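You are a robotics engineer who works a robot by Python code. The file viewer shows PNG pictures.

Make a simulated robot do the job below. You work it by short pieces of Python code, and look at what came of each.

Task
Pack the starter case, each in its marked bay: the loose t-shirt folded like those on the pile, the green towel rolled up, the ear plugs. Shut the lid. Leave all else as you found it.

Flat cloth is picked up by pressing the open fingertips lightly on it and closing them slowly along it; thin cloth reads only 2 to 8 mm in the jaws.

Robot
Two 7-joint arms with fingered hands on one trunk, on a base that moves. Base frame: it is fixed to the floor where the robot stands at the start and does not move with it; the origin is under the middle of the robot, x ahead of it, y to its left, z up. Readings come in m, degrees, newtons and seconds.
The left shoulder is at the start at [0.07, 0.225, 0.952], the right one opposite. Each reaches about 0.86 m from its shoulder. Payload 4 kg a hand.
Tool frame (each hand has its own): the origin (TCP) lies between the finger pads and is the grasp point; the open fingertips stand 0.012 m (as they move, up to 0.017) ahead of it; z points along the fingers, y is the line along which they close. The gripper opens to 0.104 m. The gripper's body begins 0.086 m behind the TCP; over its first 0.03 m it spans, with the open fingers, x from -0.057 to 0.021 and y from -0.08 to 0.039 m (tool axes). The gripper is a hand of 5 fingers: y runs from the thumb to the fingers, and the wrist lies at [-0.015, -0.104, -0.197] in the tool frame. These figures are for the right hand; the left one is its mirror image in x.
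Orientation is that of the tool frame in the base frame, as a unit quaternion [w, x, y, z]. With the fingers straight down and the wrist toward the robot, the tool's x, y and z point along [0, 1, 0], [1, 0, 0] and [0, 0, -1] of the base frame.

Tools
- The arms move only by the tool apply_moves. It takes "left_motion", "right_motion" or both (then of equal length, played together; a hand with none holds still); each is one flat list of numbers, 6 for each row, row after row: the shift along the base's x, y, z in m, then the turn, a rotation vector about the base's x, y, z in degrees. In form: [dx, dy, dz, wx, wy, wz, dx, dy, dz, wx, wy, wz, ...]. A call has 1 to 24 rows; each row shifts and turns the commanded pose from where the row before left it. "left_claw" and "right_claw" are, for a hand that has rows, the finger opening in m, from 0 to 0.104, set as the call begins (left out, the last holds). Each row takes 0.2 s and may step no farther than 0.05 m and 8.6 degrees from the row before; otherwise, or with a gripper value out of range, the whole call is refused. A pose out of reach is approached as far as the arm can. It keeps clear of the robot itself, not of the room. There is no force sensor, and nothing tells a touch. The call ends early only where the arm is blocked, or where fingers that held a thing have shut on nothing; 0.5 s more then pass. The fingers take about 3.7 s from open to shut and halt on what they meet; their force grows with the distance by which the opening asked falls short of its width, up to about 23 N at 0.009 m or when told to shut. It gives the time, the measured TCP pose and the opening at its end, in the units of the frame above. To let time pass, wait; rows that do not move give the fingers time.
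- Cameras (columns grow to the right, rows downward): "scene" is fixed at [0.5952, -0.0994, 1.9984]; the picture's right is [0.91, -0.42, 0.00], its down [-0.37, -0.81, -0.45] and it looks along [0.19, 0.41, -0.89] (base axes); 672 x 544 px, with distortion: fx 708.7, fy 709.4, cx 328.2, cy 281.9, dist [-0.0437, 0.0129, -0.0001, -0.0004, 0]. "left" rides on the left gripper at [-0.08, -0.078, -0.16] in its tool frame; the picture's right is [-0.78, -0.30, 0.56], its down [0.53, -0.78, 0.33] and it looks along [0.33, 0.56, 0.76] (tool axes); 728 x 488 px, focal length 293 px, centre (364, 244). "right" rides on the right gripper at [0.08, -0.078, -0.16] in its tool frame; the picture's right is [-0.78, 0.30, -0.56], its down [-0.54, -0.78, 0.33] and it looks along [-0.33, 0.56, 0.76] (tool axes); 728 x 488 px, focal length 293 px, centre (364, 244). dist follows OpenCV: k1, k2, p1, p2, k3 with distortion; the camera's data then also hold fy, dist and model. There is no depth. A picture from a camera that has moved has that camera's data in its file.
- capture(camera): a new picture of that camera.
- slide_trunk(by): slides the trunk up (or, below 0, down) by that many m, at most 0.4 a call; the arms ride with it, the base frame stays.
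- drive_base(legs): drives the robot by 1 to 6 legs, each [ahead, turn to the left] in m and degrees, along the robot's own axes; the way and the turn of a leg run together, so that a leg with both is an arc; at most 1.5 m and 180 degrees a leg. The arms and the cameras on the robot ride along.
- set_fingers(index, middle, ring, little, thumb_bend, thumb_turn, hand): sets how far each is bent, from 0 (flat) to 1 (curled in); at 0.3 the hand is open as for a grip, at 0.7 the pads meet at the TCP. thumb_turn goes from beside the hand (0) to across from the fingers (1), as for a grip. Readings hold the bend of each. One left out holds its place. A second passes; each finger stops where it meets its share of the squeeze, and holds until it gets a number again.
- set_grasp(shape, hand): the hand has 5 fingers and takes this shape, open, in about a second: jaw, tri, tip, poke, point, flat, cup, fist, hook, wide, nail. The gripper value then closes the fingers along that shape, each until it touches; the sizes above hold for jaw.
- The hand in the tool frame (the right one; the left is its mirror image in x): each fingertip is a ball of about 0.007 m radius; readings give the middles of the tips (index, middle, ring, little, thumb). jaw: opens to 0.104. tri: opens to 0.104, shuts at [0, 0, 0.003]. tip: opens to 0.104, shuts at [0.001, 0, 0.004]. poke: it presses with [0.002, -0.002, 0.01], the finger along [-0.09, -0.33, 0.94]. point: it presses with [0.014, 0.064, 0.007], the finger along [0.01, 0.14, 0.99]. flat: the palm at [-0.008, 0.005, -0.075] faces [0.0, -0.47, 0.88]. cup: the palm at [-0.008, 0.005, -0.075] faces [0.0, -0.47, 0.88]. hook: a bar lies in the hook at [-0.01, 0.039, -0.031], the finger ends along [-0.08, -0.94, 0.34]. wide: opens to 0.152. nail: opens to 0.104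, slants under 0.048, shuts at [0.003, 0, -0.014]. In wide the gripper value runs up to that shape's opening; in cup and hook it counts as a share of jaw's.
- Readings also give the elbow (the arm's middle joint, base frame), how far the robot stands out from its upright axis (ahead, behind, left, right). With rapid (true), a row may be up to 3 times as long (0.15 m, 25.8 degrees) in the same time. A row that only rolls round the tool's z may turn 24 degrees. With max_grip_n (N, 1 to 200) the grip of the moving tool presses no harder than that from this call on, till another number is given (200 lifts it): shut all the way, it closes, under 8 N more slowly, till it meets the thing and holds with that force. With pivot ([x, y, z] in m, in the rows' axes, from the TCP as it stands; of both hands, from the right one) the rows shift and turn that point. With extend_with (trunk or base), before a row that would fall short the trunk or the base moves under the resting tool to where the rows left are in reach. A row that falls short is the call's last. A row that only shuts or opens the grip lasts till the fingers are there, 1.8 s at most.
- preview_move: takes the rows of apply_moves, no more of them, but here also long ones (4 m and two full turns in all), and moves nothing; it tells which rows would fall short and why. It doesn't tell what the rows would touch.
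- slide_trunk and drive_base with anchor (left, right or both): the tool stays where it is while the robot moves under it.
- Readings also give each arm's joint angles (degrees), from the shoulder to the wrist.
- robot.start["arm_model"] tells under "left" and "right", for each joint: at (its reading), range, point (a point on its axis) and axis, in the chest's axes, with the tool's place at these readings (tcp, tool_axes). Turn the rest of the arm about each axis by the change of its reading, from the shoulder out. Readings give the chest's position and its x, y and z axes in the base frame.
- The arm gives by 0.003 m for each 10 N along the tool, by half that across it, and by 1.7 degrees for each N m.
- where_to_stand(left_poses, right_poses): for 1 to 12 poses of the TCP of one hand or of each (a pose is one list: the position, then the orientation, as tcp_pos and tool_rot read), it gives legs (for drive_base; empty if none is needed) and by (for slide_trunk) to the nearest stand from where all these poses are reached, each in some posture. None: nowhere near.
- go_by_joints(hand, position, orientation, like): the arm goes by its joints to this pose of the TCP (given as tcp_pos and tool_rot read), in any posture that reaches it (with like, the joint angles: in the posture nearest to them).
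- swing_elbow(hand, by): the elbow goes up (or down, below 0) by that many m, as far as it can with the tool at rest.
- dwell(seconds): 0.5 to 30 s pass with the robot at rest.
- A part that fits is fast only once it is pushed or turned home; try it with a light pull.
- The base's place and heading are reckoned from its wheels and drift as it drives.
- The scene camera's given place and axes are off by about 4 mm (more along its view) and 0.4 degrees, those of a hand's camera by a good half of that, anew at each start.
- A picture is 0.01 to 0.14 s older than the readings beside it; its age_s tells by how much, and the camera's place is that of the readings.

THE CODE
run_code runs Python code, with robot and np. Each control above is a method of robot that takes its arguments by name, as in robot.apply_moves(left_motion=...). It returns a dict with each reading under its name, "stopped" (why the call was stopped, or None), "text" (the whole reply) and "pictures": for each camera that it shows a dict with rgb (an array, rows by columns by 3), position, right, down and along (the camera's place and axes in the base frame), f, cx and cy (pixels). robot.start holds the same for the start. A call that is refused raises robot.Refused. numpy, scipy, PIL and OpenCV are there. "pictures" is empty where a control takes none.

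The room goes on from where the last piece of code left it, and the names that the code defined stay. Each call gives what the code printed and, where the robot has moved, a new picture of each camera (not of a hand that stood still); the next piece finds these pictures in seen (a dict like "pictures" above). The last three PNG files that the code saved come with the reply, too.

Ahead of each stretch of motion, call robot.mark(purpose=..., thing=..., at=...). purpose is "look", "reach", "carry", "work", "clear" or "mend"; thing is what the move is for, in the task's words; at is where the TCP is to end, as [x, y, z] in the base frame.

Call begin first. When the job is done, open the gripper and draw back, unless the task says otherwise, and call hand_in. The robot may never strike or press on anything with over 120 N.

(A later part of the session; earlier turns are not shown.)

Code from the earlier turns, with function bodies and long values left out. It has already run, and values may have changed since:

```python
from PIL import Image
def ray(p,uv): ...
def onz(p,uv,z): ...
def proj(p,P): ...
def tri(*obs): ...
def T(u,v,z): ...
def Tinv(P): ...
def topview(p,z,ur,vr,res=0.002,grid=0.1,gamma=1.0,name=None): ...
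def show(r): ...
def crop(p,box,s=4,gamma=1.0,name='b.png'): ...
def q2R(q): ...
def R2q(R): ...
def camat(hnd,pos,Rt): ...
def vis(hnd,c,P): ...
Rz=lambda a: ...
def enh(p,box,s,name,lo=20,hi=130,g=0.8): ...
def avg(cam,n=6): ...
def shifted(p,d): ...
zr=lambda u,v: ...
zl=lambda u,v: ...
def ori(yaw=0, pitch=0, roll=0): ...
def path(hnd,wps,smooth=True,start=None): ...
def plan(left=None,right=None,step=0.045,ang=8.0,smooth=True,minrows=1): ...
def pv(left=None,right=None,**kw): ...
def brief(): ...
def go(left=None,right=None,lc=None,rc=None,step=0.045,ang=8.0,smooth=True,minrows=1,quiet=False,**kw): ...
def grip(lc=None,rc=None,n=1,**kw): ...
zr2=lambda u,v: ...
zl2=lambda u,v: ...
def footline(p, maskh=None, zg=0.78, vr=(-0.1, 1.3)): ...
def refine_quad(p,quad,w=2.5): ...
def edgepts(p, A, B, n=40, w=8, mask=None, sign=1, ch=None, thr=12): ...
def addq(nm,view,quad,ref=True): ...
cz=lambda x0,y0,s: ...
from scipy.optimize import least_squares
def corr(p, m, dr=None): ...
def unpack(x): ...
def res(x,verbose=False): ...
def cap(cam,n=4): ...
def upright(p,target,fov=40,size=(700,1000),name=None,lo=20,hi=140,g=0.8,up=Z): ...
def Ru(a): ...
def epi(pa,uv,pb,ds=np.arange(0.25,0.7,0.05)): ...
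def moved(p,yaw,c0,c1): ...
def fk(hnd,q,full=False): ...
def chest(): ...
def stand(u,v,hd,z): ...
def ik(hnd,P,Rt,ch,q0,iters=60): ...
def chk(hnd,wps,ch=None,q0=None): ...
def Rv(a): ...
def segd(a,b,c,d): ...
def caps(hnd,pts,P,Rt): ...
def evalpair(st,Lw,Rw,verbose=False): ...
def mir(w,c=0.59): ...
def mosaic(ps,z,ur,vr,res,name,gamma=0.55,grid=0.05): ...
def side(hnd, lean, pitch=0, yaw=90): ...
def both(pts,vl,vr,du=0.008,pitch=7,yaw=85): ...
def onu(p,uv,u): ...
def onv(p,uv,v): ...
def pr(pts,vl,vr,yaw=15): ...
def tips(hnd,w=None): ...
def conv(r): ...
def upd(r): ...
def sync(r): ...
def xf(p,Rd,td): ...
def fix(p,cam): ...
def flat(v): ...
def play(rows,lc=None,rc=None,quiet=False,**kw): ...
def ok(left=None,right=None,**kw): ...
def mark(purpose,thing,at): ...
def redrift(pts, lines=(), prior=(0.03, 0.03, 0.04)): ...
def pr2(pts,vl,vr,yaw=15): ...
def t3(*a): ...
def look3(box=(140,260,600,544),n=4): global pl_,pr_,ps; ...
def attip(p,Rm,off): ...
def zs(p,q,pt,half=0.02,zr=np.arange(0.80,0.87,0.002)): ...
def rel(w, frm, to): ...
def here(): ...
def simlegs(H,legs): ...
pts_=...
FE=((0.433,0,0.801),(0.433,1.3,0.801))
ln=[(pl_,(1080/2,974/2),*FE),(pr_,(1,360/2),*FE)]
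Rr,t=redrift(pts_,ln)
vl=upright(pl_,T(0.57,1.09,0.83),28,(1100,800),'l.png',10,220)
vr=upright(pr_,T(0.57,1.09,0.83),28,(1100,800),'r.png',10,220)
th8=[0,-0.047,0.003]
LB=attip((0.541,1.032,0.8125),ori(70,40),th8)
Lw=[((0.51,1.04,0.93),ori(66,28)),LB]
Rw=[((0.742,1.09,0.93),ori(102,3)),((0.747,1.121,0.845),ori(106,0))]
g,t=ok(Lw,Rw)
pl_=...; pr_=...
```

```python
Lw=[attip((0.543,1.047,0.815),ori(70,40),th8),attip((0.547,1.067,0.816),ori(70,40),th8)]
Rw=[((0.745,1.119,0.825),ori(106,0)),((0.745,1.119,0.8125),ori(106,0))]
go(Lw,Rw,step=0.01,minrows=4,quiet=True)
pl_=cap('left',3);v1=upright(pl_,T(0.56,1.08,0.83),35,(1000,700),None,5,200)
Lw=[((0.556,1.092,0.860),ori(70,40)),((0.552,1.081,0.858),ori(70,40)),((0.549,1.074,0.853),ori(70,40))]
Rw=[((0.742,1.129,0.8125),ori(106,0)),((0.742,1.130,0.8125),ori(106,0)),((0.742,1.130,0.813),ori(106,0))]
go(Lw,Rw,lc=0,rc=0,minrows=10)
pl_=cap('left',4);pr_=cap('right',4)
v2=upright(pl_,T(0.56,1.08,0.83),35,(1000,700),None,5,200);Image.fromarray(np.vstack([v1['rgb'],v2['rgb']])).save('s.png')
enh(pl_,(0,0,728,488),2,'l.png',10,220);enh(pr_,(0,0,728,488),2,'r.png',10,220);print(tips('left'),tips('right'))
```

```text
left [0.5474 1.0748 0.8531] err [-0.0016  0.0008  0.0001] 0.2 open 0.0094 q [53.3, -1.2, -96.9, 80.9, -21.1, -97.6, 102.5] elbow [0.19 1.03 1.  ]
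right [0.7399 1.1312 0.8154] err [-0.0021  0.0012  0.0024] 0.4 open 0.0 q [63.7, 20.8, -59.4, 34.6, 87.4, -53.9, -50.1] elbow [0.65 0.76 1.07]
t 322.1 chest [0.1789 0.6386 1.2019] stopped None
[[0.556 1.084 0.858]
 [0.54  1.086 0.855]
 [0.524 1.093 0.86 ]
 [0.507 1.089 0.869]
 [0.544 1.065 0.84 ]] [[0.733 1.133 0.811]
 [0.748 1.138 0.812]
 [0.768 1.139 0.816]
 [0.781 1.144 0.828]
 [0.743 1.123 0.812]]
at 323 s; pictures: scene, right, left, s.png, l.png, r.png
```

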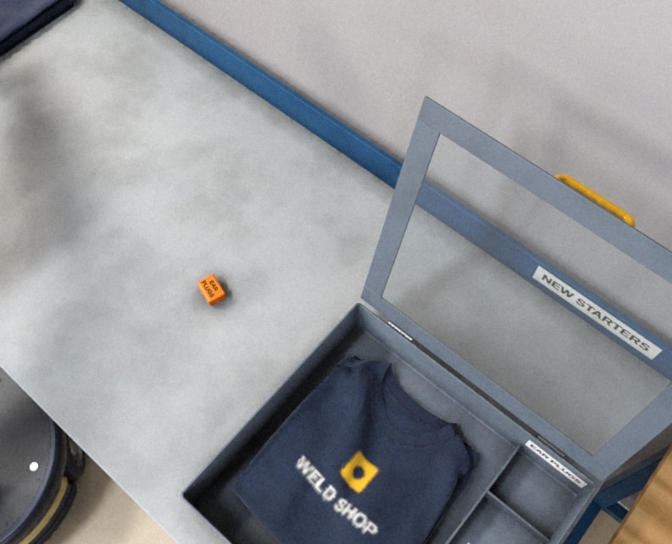

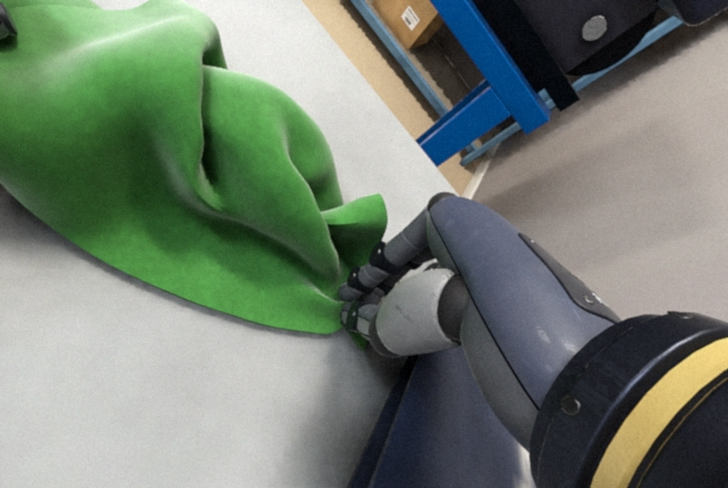

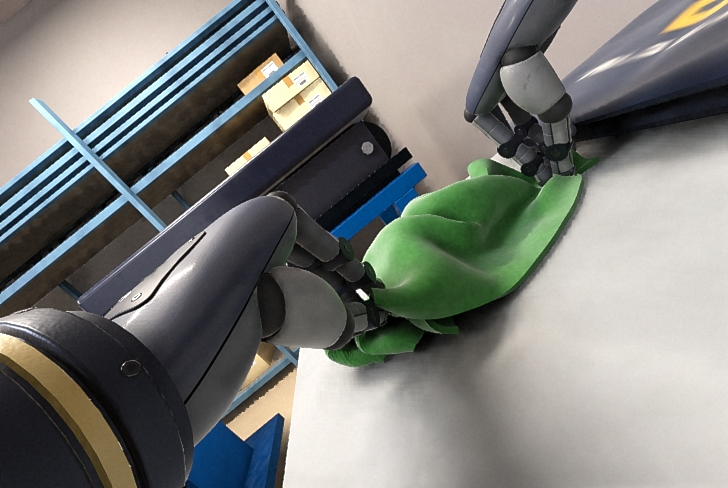

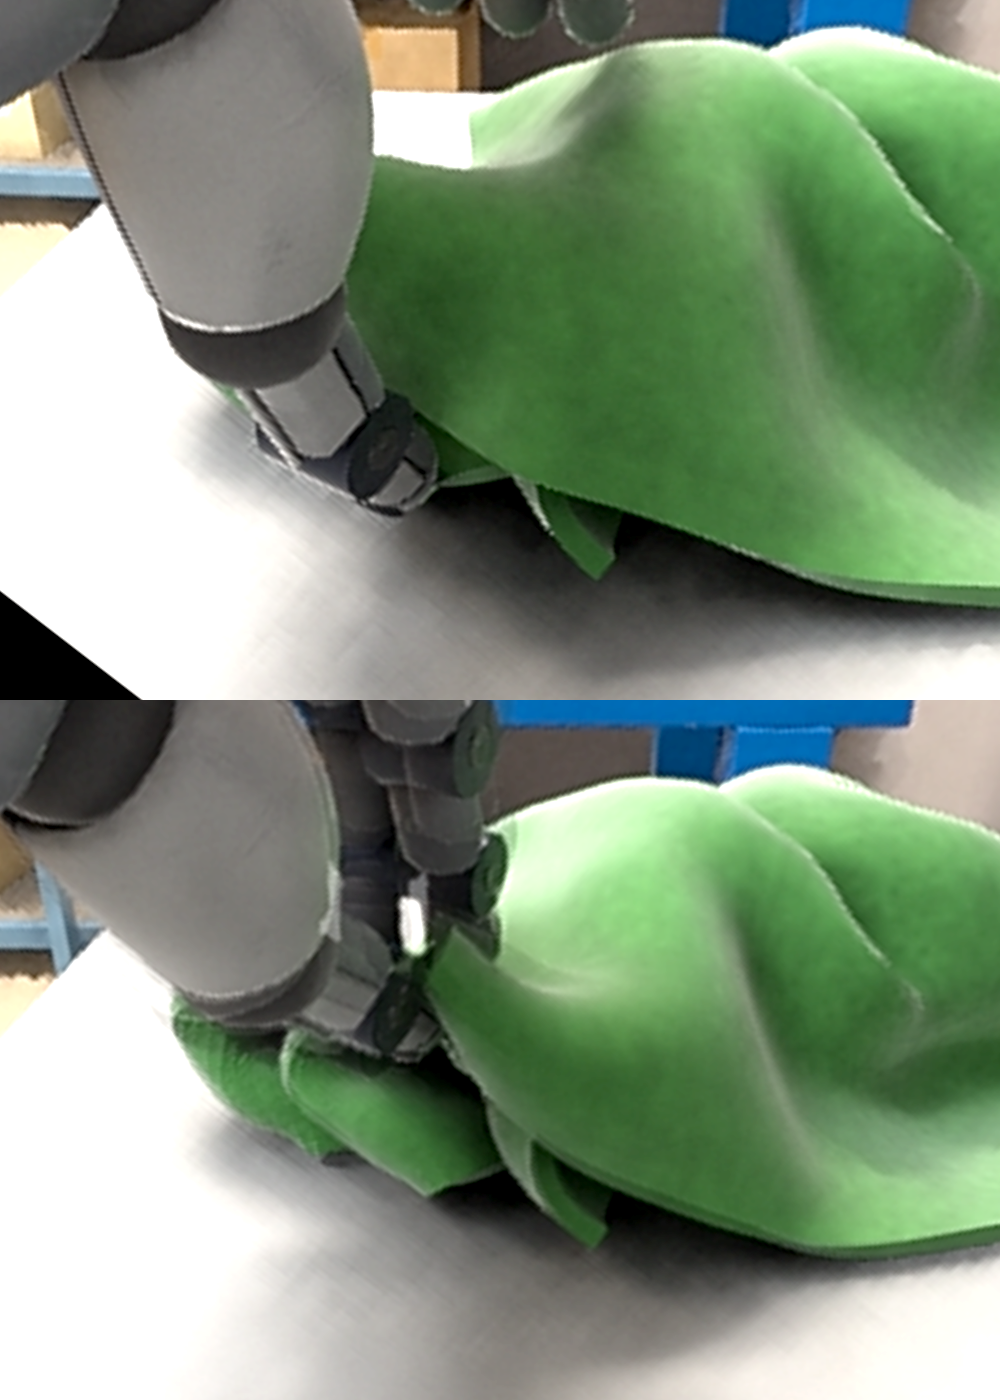

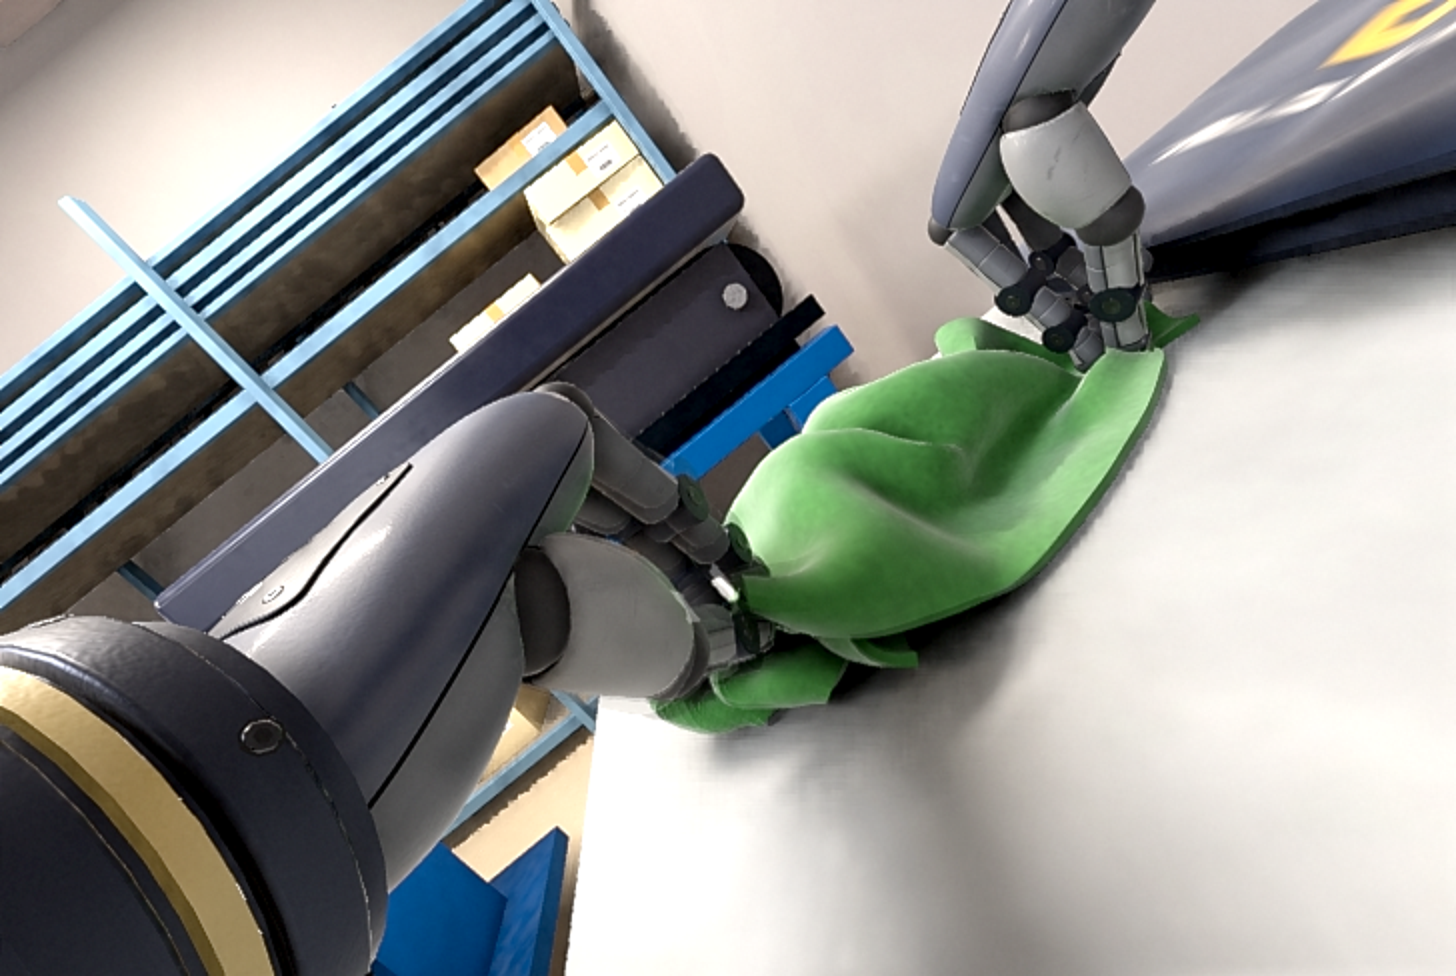

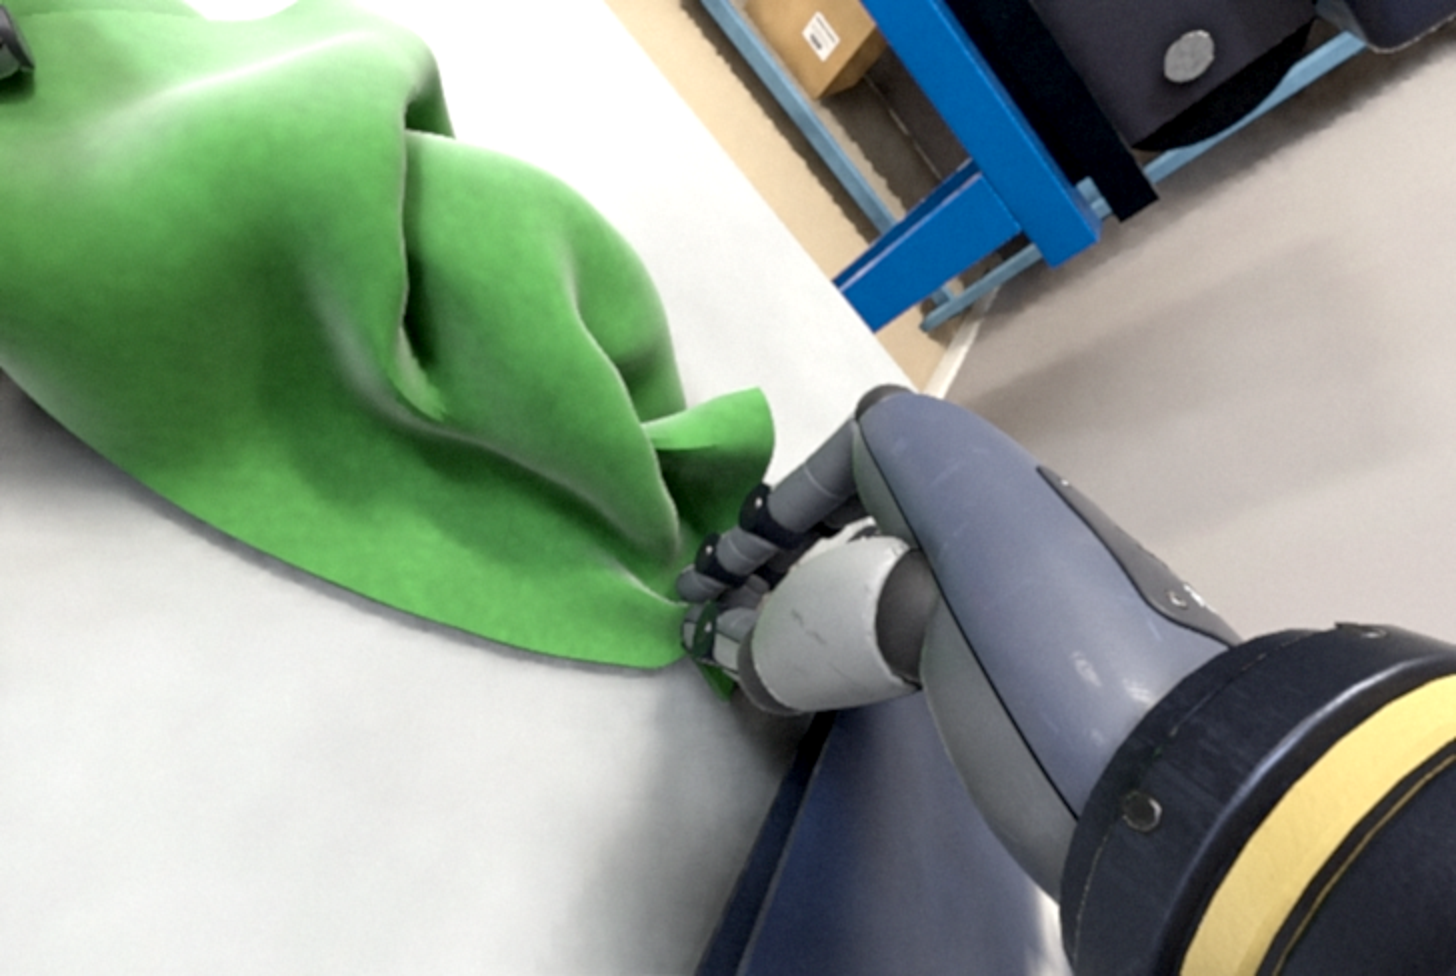

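```python
r=robot.capture(camera='left');upd(r);brief();print(tips('left'),tips('right'))
pl_=cap('left',6);pr_=cap('right',6)
upright(pl_,T(0.745,1.12,0.815),16,(1100,800),'l.png',5,200);upright(pr_,T(0.745,1.12,0.815),30,(1100,800),'r.png',5,200);
```

```text
left [0.5474 1.0748 0.8531] err [-0.0016  0.0008  0.0001] 0.2 open 0.0094 q [53.3, -1.2, -96.9, 80.9, -21.1, -97.6, 102.5] elbow [0.19 1.03 1.  ]
right [0.7399 1.1312 0.8154] err [-0.0021  0.0012  0.0024] 0.4 open 0.0 q [63.7, 20.8, -59.4, 34.6, 87.4, -53.9, -50.1] elbow [0.65 0.76 1.07]
t 322.1 chest [0.1789 0.6386 1.2019] stopped None
[[0.556 1.084 0.858]
 [0.54  1.086 0.855]
 [0.524 1.093 0.86 ]
 [0.507 1.089 0.869]
 [0.544 1.065 0.84 ]] [[0.733 1.133 0.811]
 [0.748 1.138 0.812]
 [0.768 1.139 0.816]
 [0.781 1.144 0.828]
 [0.743 1.123 0.812]]
at 323 s; pictures: l.png, r.png
```

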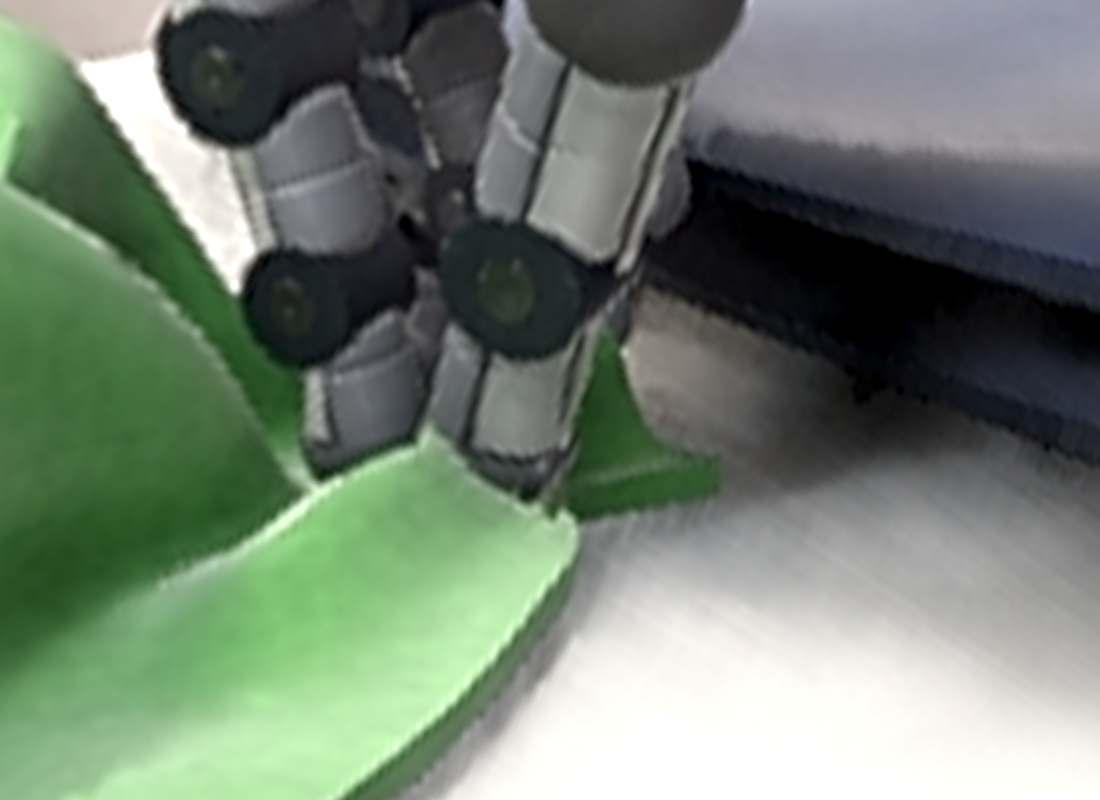

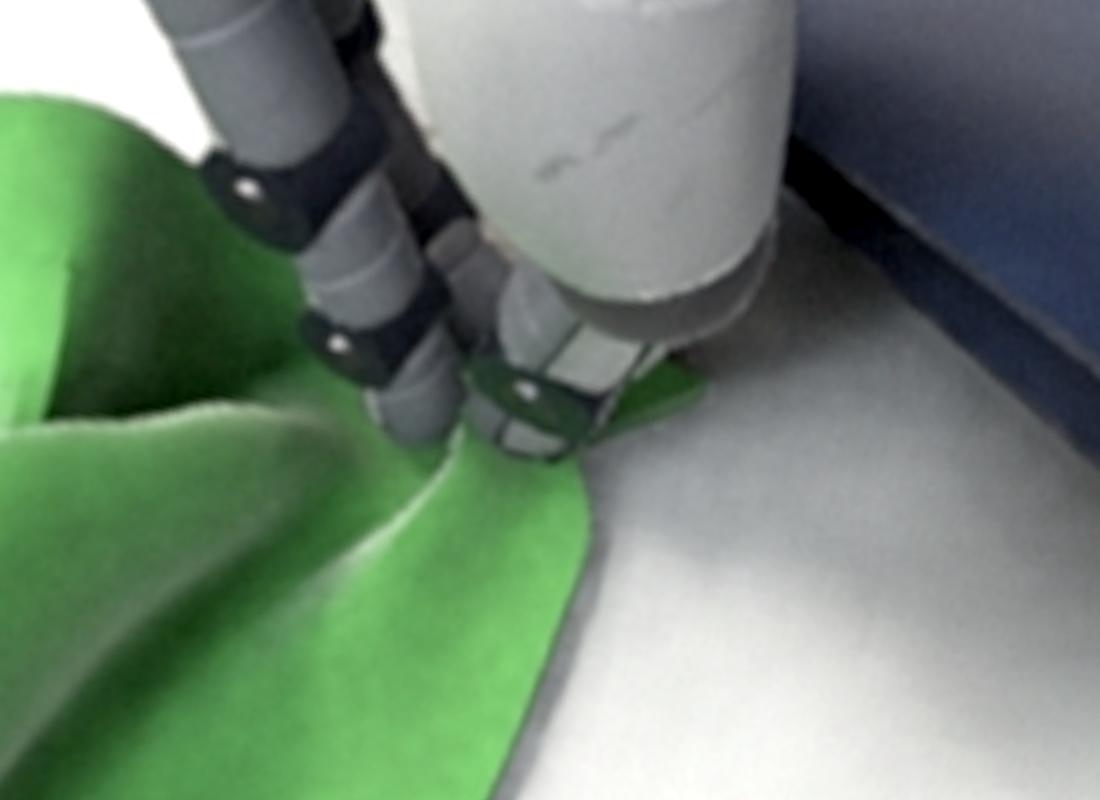

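```python
mark('work','green towel',(0.62,1.03,1.05))
Lw=[((0.548,1.075,0.875),ori(70,40)),((0.54,1.08,0.95),ori(66,38)),((0.525,1.085,1.03),ori(60,34))]
Rw=[((0.742,1.127,0.845),ori(105,3)),((0.741,1.085,0.94),ori(100,14)),((0.728,1.03,1.035),ori(92,22))]
g,t=ok(Lw,Rw,step=0.03);print(t)
if g:
    go(Lw,Rw,lc=0,rc=0,step=0.03)
    pl_=cap('left',4);pr_=cap('right',4)
    enh(pl_,(0,0,728,488),2,'l.png',10,220);enh(pr_,(0,0,728,488),2,'r.png',10,220);print(tips('left'),tips('right'))
```

```text
ok 9
left [0.5229 1.0848 1.0302] err [-0.0021 -0.0002  0.0002] 0.2 open 0.0 q [68.4, 10.1, -81.6, 109.5, -1.6, -101.8, 82.1] elbow [0.16 1.1  1.08]
right [0.7258 1.0301 1.0357] err [-0.0022  0.0001  0.0007] 0.2 open 0.0 q [58.1, 60.4, -51.3, 99.7, 79.0, -43.6, -3.1] elbow [0.73 0.56 1.12]
t 325.8 chest [0.1793 0.6391 1.2006] stopped None
[[0.531 1.088 1.029]
 [0.513 1.089 1.027]
 [0.499 1.1   1.029]
 [0.483 1.102 1.042]
 [0.521 1.083 1.026]] [[0.719 1.034 1.033]
 [0.736 1.037 1.034]
 [0.755 1.031 1.036]
 [0.769 1.028 1.048]
 [0.728 1.024 1.03 ]]
at 326 s; pictures: scene, right, left, l.png, r.png
```

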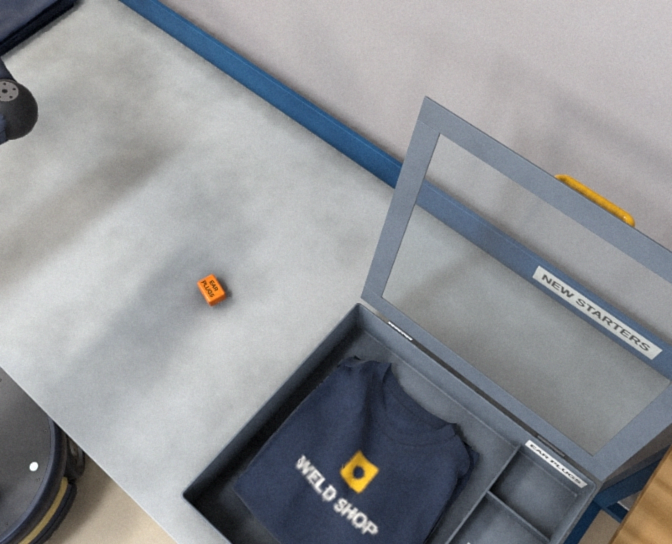

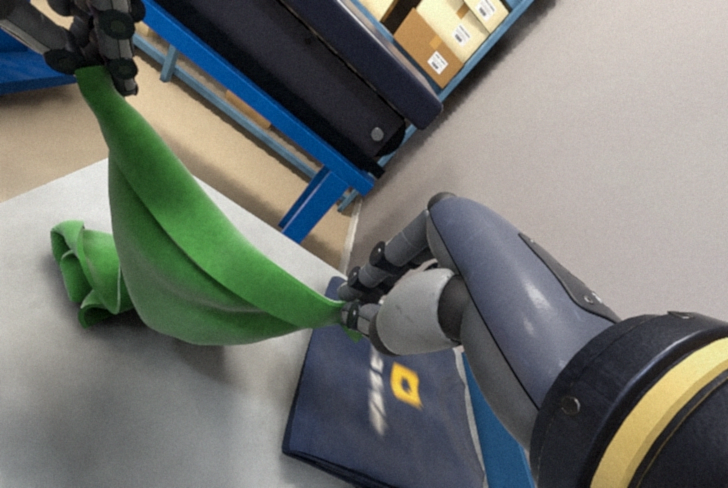

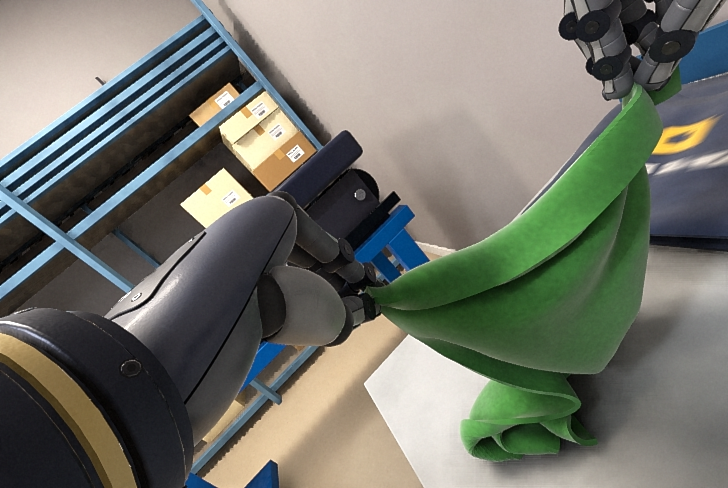

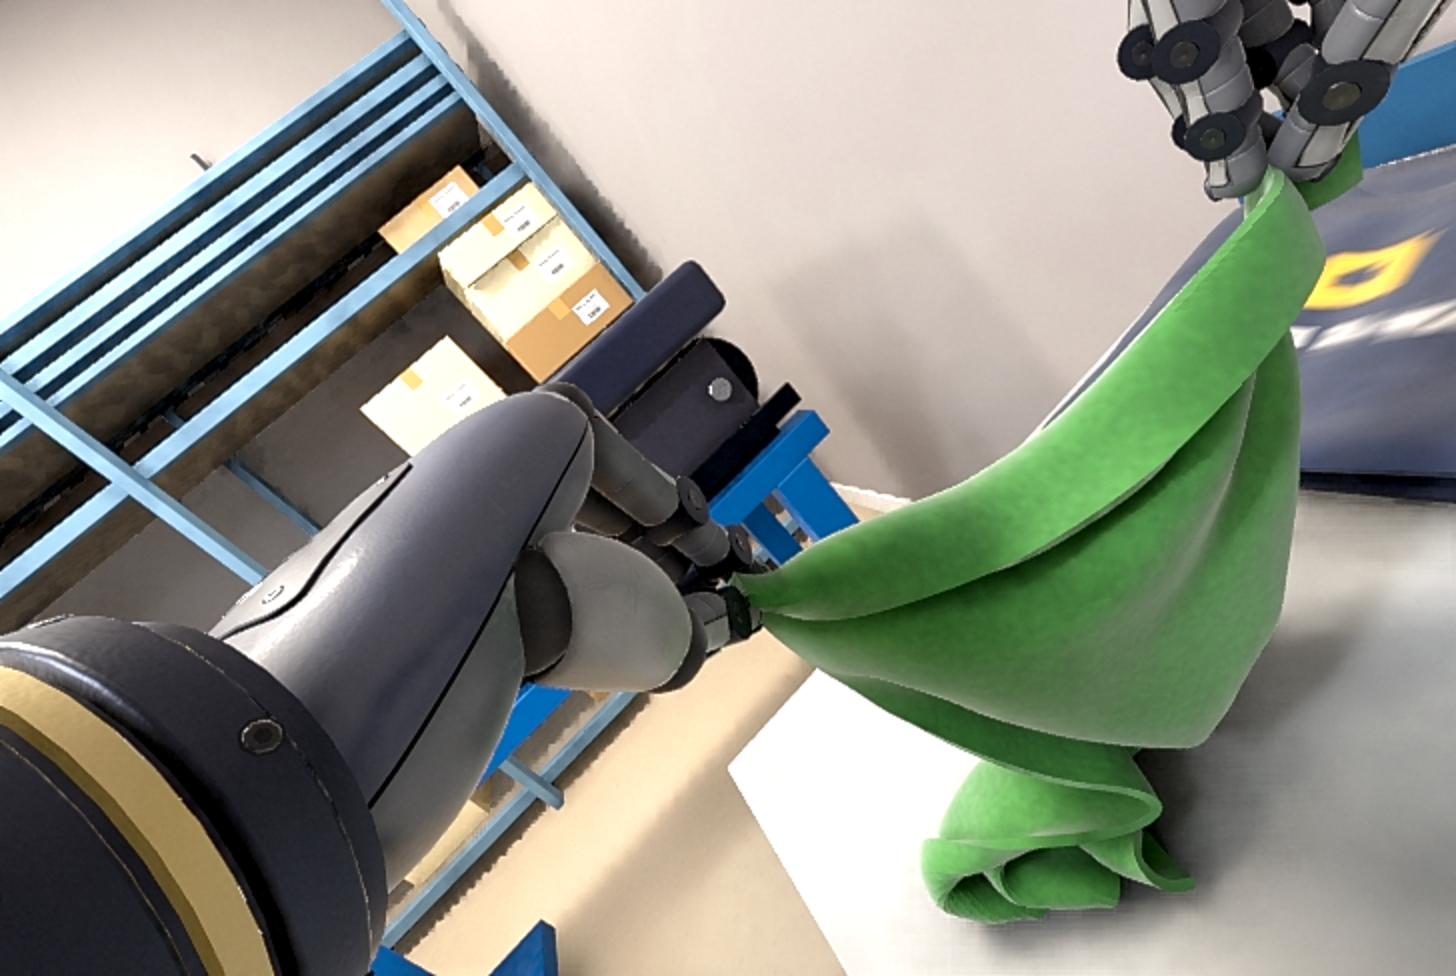

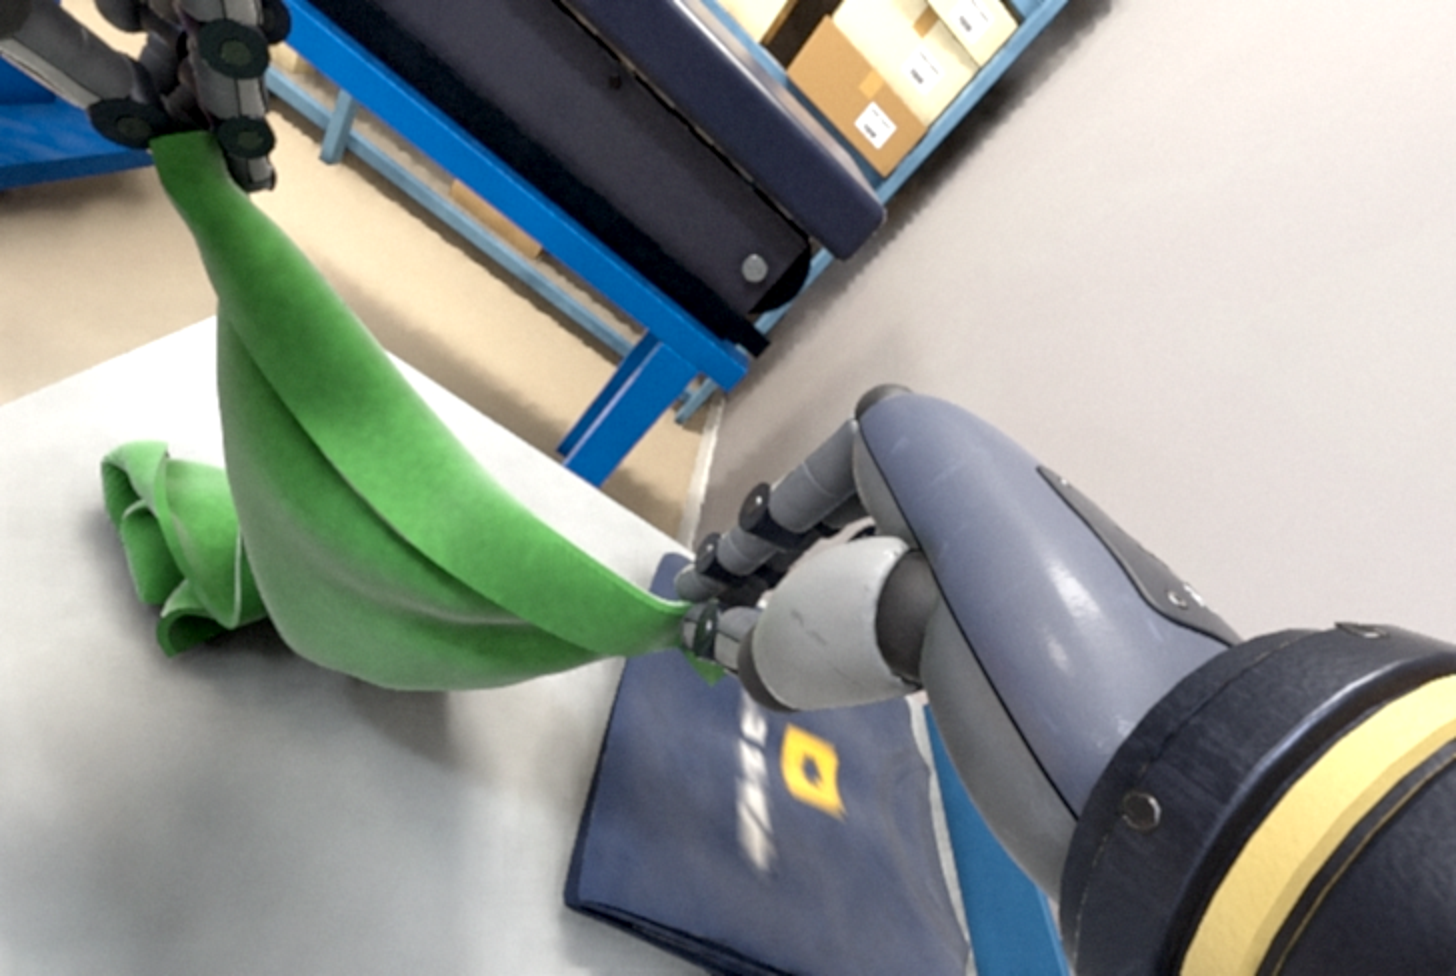

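```python
def pair(H,ahead,lat,z,sep,pitch,yaw=15,turn=0,roll=0):
    a=np.radians(H[2]);c=np.array(H[:2])+ahead*np.array([np.cos(a),np.sin(a)])+lat*np.array([-np.sin(a),np.cos(a)])
    b=a+np.radians(turn);l=np.array([-np.sin(b),np.cos(b)])*sep/2
    return ((*(c+l),z),ori(H[2]+turn-yaw,pitch,roll)),((*(c-l),z),ori(H[2]+turn+yaw,pitch,-roll))
H=here()
W=[pair(H,0.615,-0.11,1.15,0.218,32,15,12),pair(H,0.62,-0.06,1.27,0.222,35,15,4),pair(H,0.62,0,1.36,0.224,38,15,0)]
Lw=[w[0] for w in W];Rw=[w[1] for w in W]
for w in W: print(np.round(w[0][0],3),np.round(w[1][0],3))
g,t=ok(Lw,Rw,step=0.035);print(t)
if g:
    go(Lw,Rw,step=0.035)
    pl_=cap('left',3);pr_=cap('right',3)
    enh(pl_,(0,0,728,488),2,'l.png',10,220);enh(pr_,(0,0,728,488),2,'r.png',10,220)
```

```text
[0.501 1.136 1.15 ] [0.705 1.06  1.15 ]
[0.466 1.182 1.27 ] [0.661 1.076 1.27 ]
[0.419 1.222 1.36 ] [0.608 1.101 1.36 ]
ok 11
left [0.4166 1.2221 1.3598] err [-0.0022  0.0002 -0.0002] 0.1 open 0.0 q [93.4, 33.3, -46.5, 101.9, 46.4, -80.6, 40.4] elbow [0.04 1.15 1.23]
right [0.6053 1.1021 1.3608] err [-0.0023  0.0008  0.0008] 0.2 open 0.0 q [95.4, 33.1, -49.4, 101.1, 47.2, -79.4, 41.8] elbow [0.7  0.72 1.24]
t 329.3 chest [0.1796 0.6389 1.2041] stopped None
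at 331 s; pictures: scene, right, left, l.png, r.png
```

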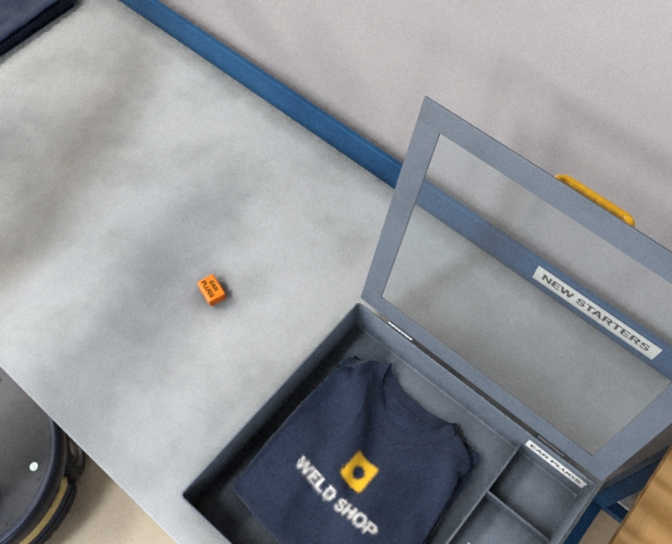

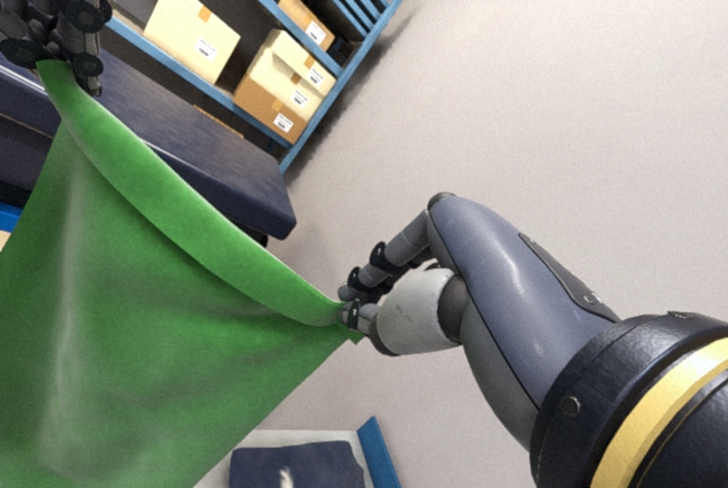

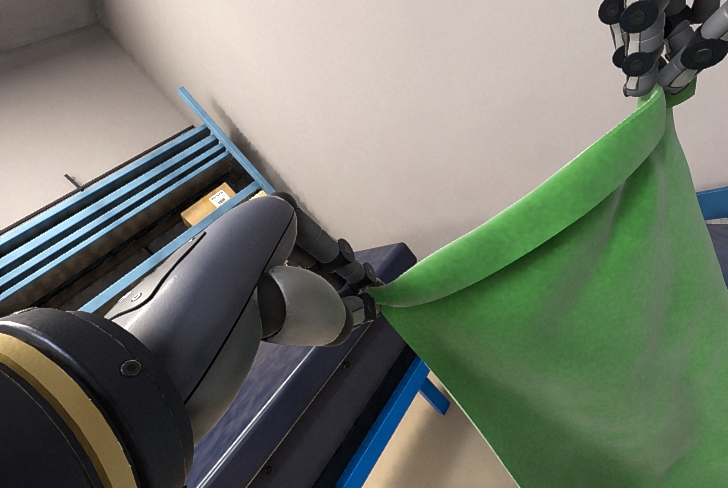

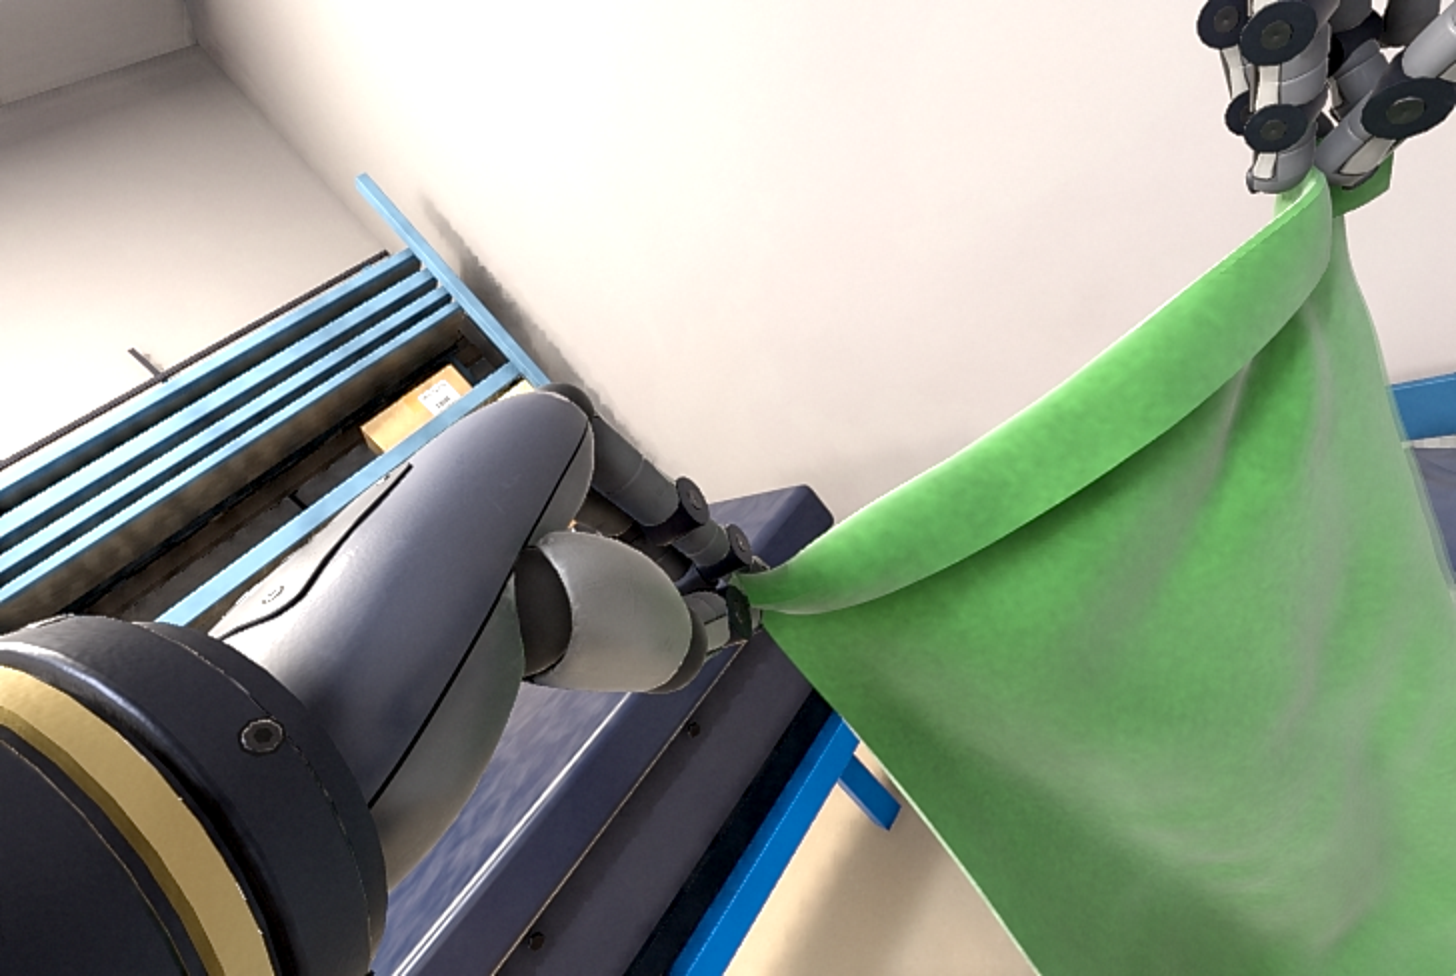

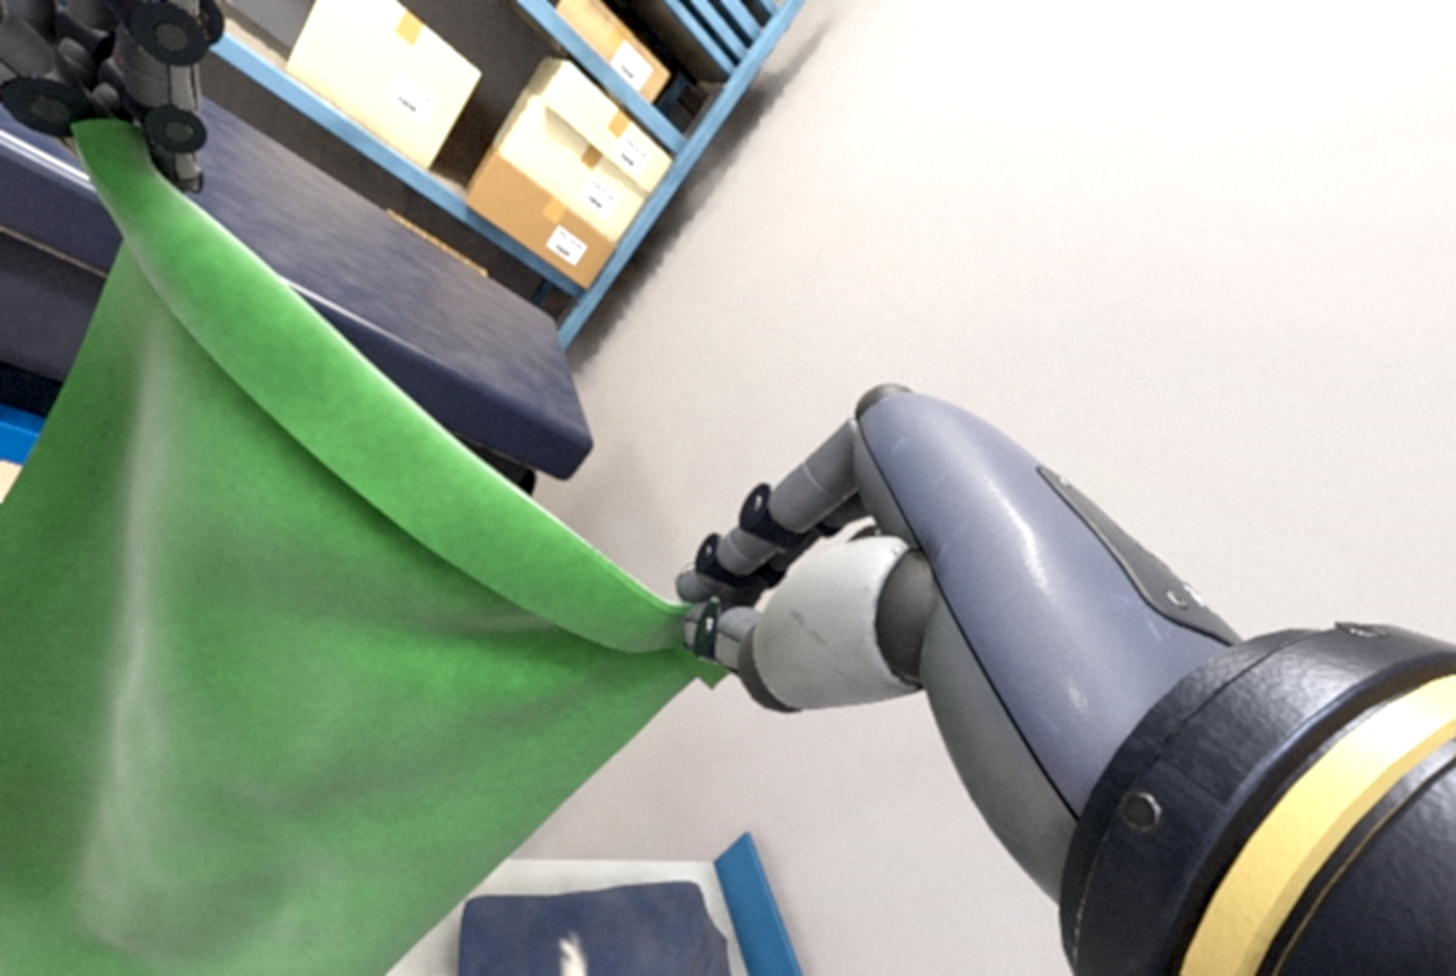

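```python
mark('work','green towel',(0.40,0.58,1.45))
r=robot.slide_trunk(by=0.09);sync(r)
H=here();tgt=np.array([-0.17,0.57,0.0])
s=least_squares(lambda x:(simlegs(H,[[0,x[0]],[x[1],-H[2]-x[0]]])-tgt)[:2],[-35,-0.3])
legs=[[0,float(s.x[0])],[float(s.x[1]),float(-H[2]-s.x[0])]];print(legs,simlegs(H,legs))
r=robot.drive_base(legs=legs);sync(r);brief();print(here())
ps=cap('scene',4);pl_=cap('left',3);pr_=cap('right',3)
enh(pl_,(0,0,728,488),2,'l.png',10,220);enh(pr_,(0,0,728,488),2,'r.png',10,220)
```

```text
[[0, -34.91629105290166], [-0.35844819410332085, -22.506893515080627]] [-0.17  0.57  0.  ]
left [0.442  0.6853 1.4508] err [0. 0. 0.] 0.0 open 0.0 q [94.6, 33.5, -47.4, 101.3, 47.2, -80.2, 40.6] elbow [0.18 0.97 1.33]
right [0.442  0.4615 1.4517] err [0. 0. 0.] 0.0 open 0.0 q [96.3, 33.0, -49.8, 100.5, 47.8, -79.3, 41.8] elbow [0.18 0.18 1.33]
t 337.1 chest [-0.177   0.5711  1.2895] stopped None
(np.float64(-0.17696386362544228), np.float64(0.5710620694728316), np.float64(-0.47681543201771603), np.float64(1.2894999999999999))
at 341 s; pictures: scene, right, left, l.png, r.png
```

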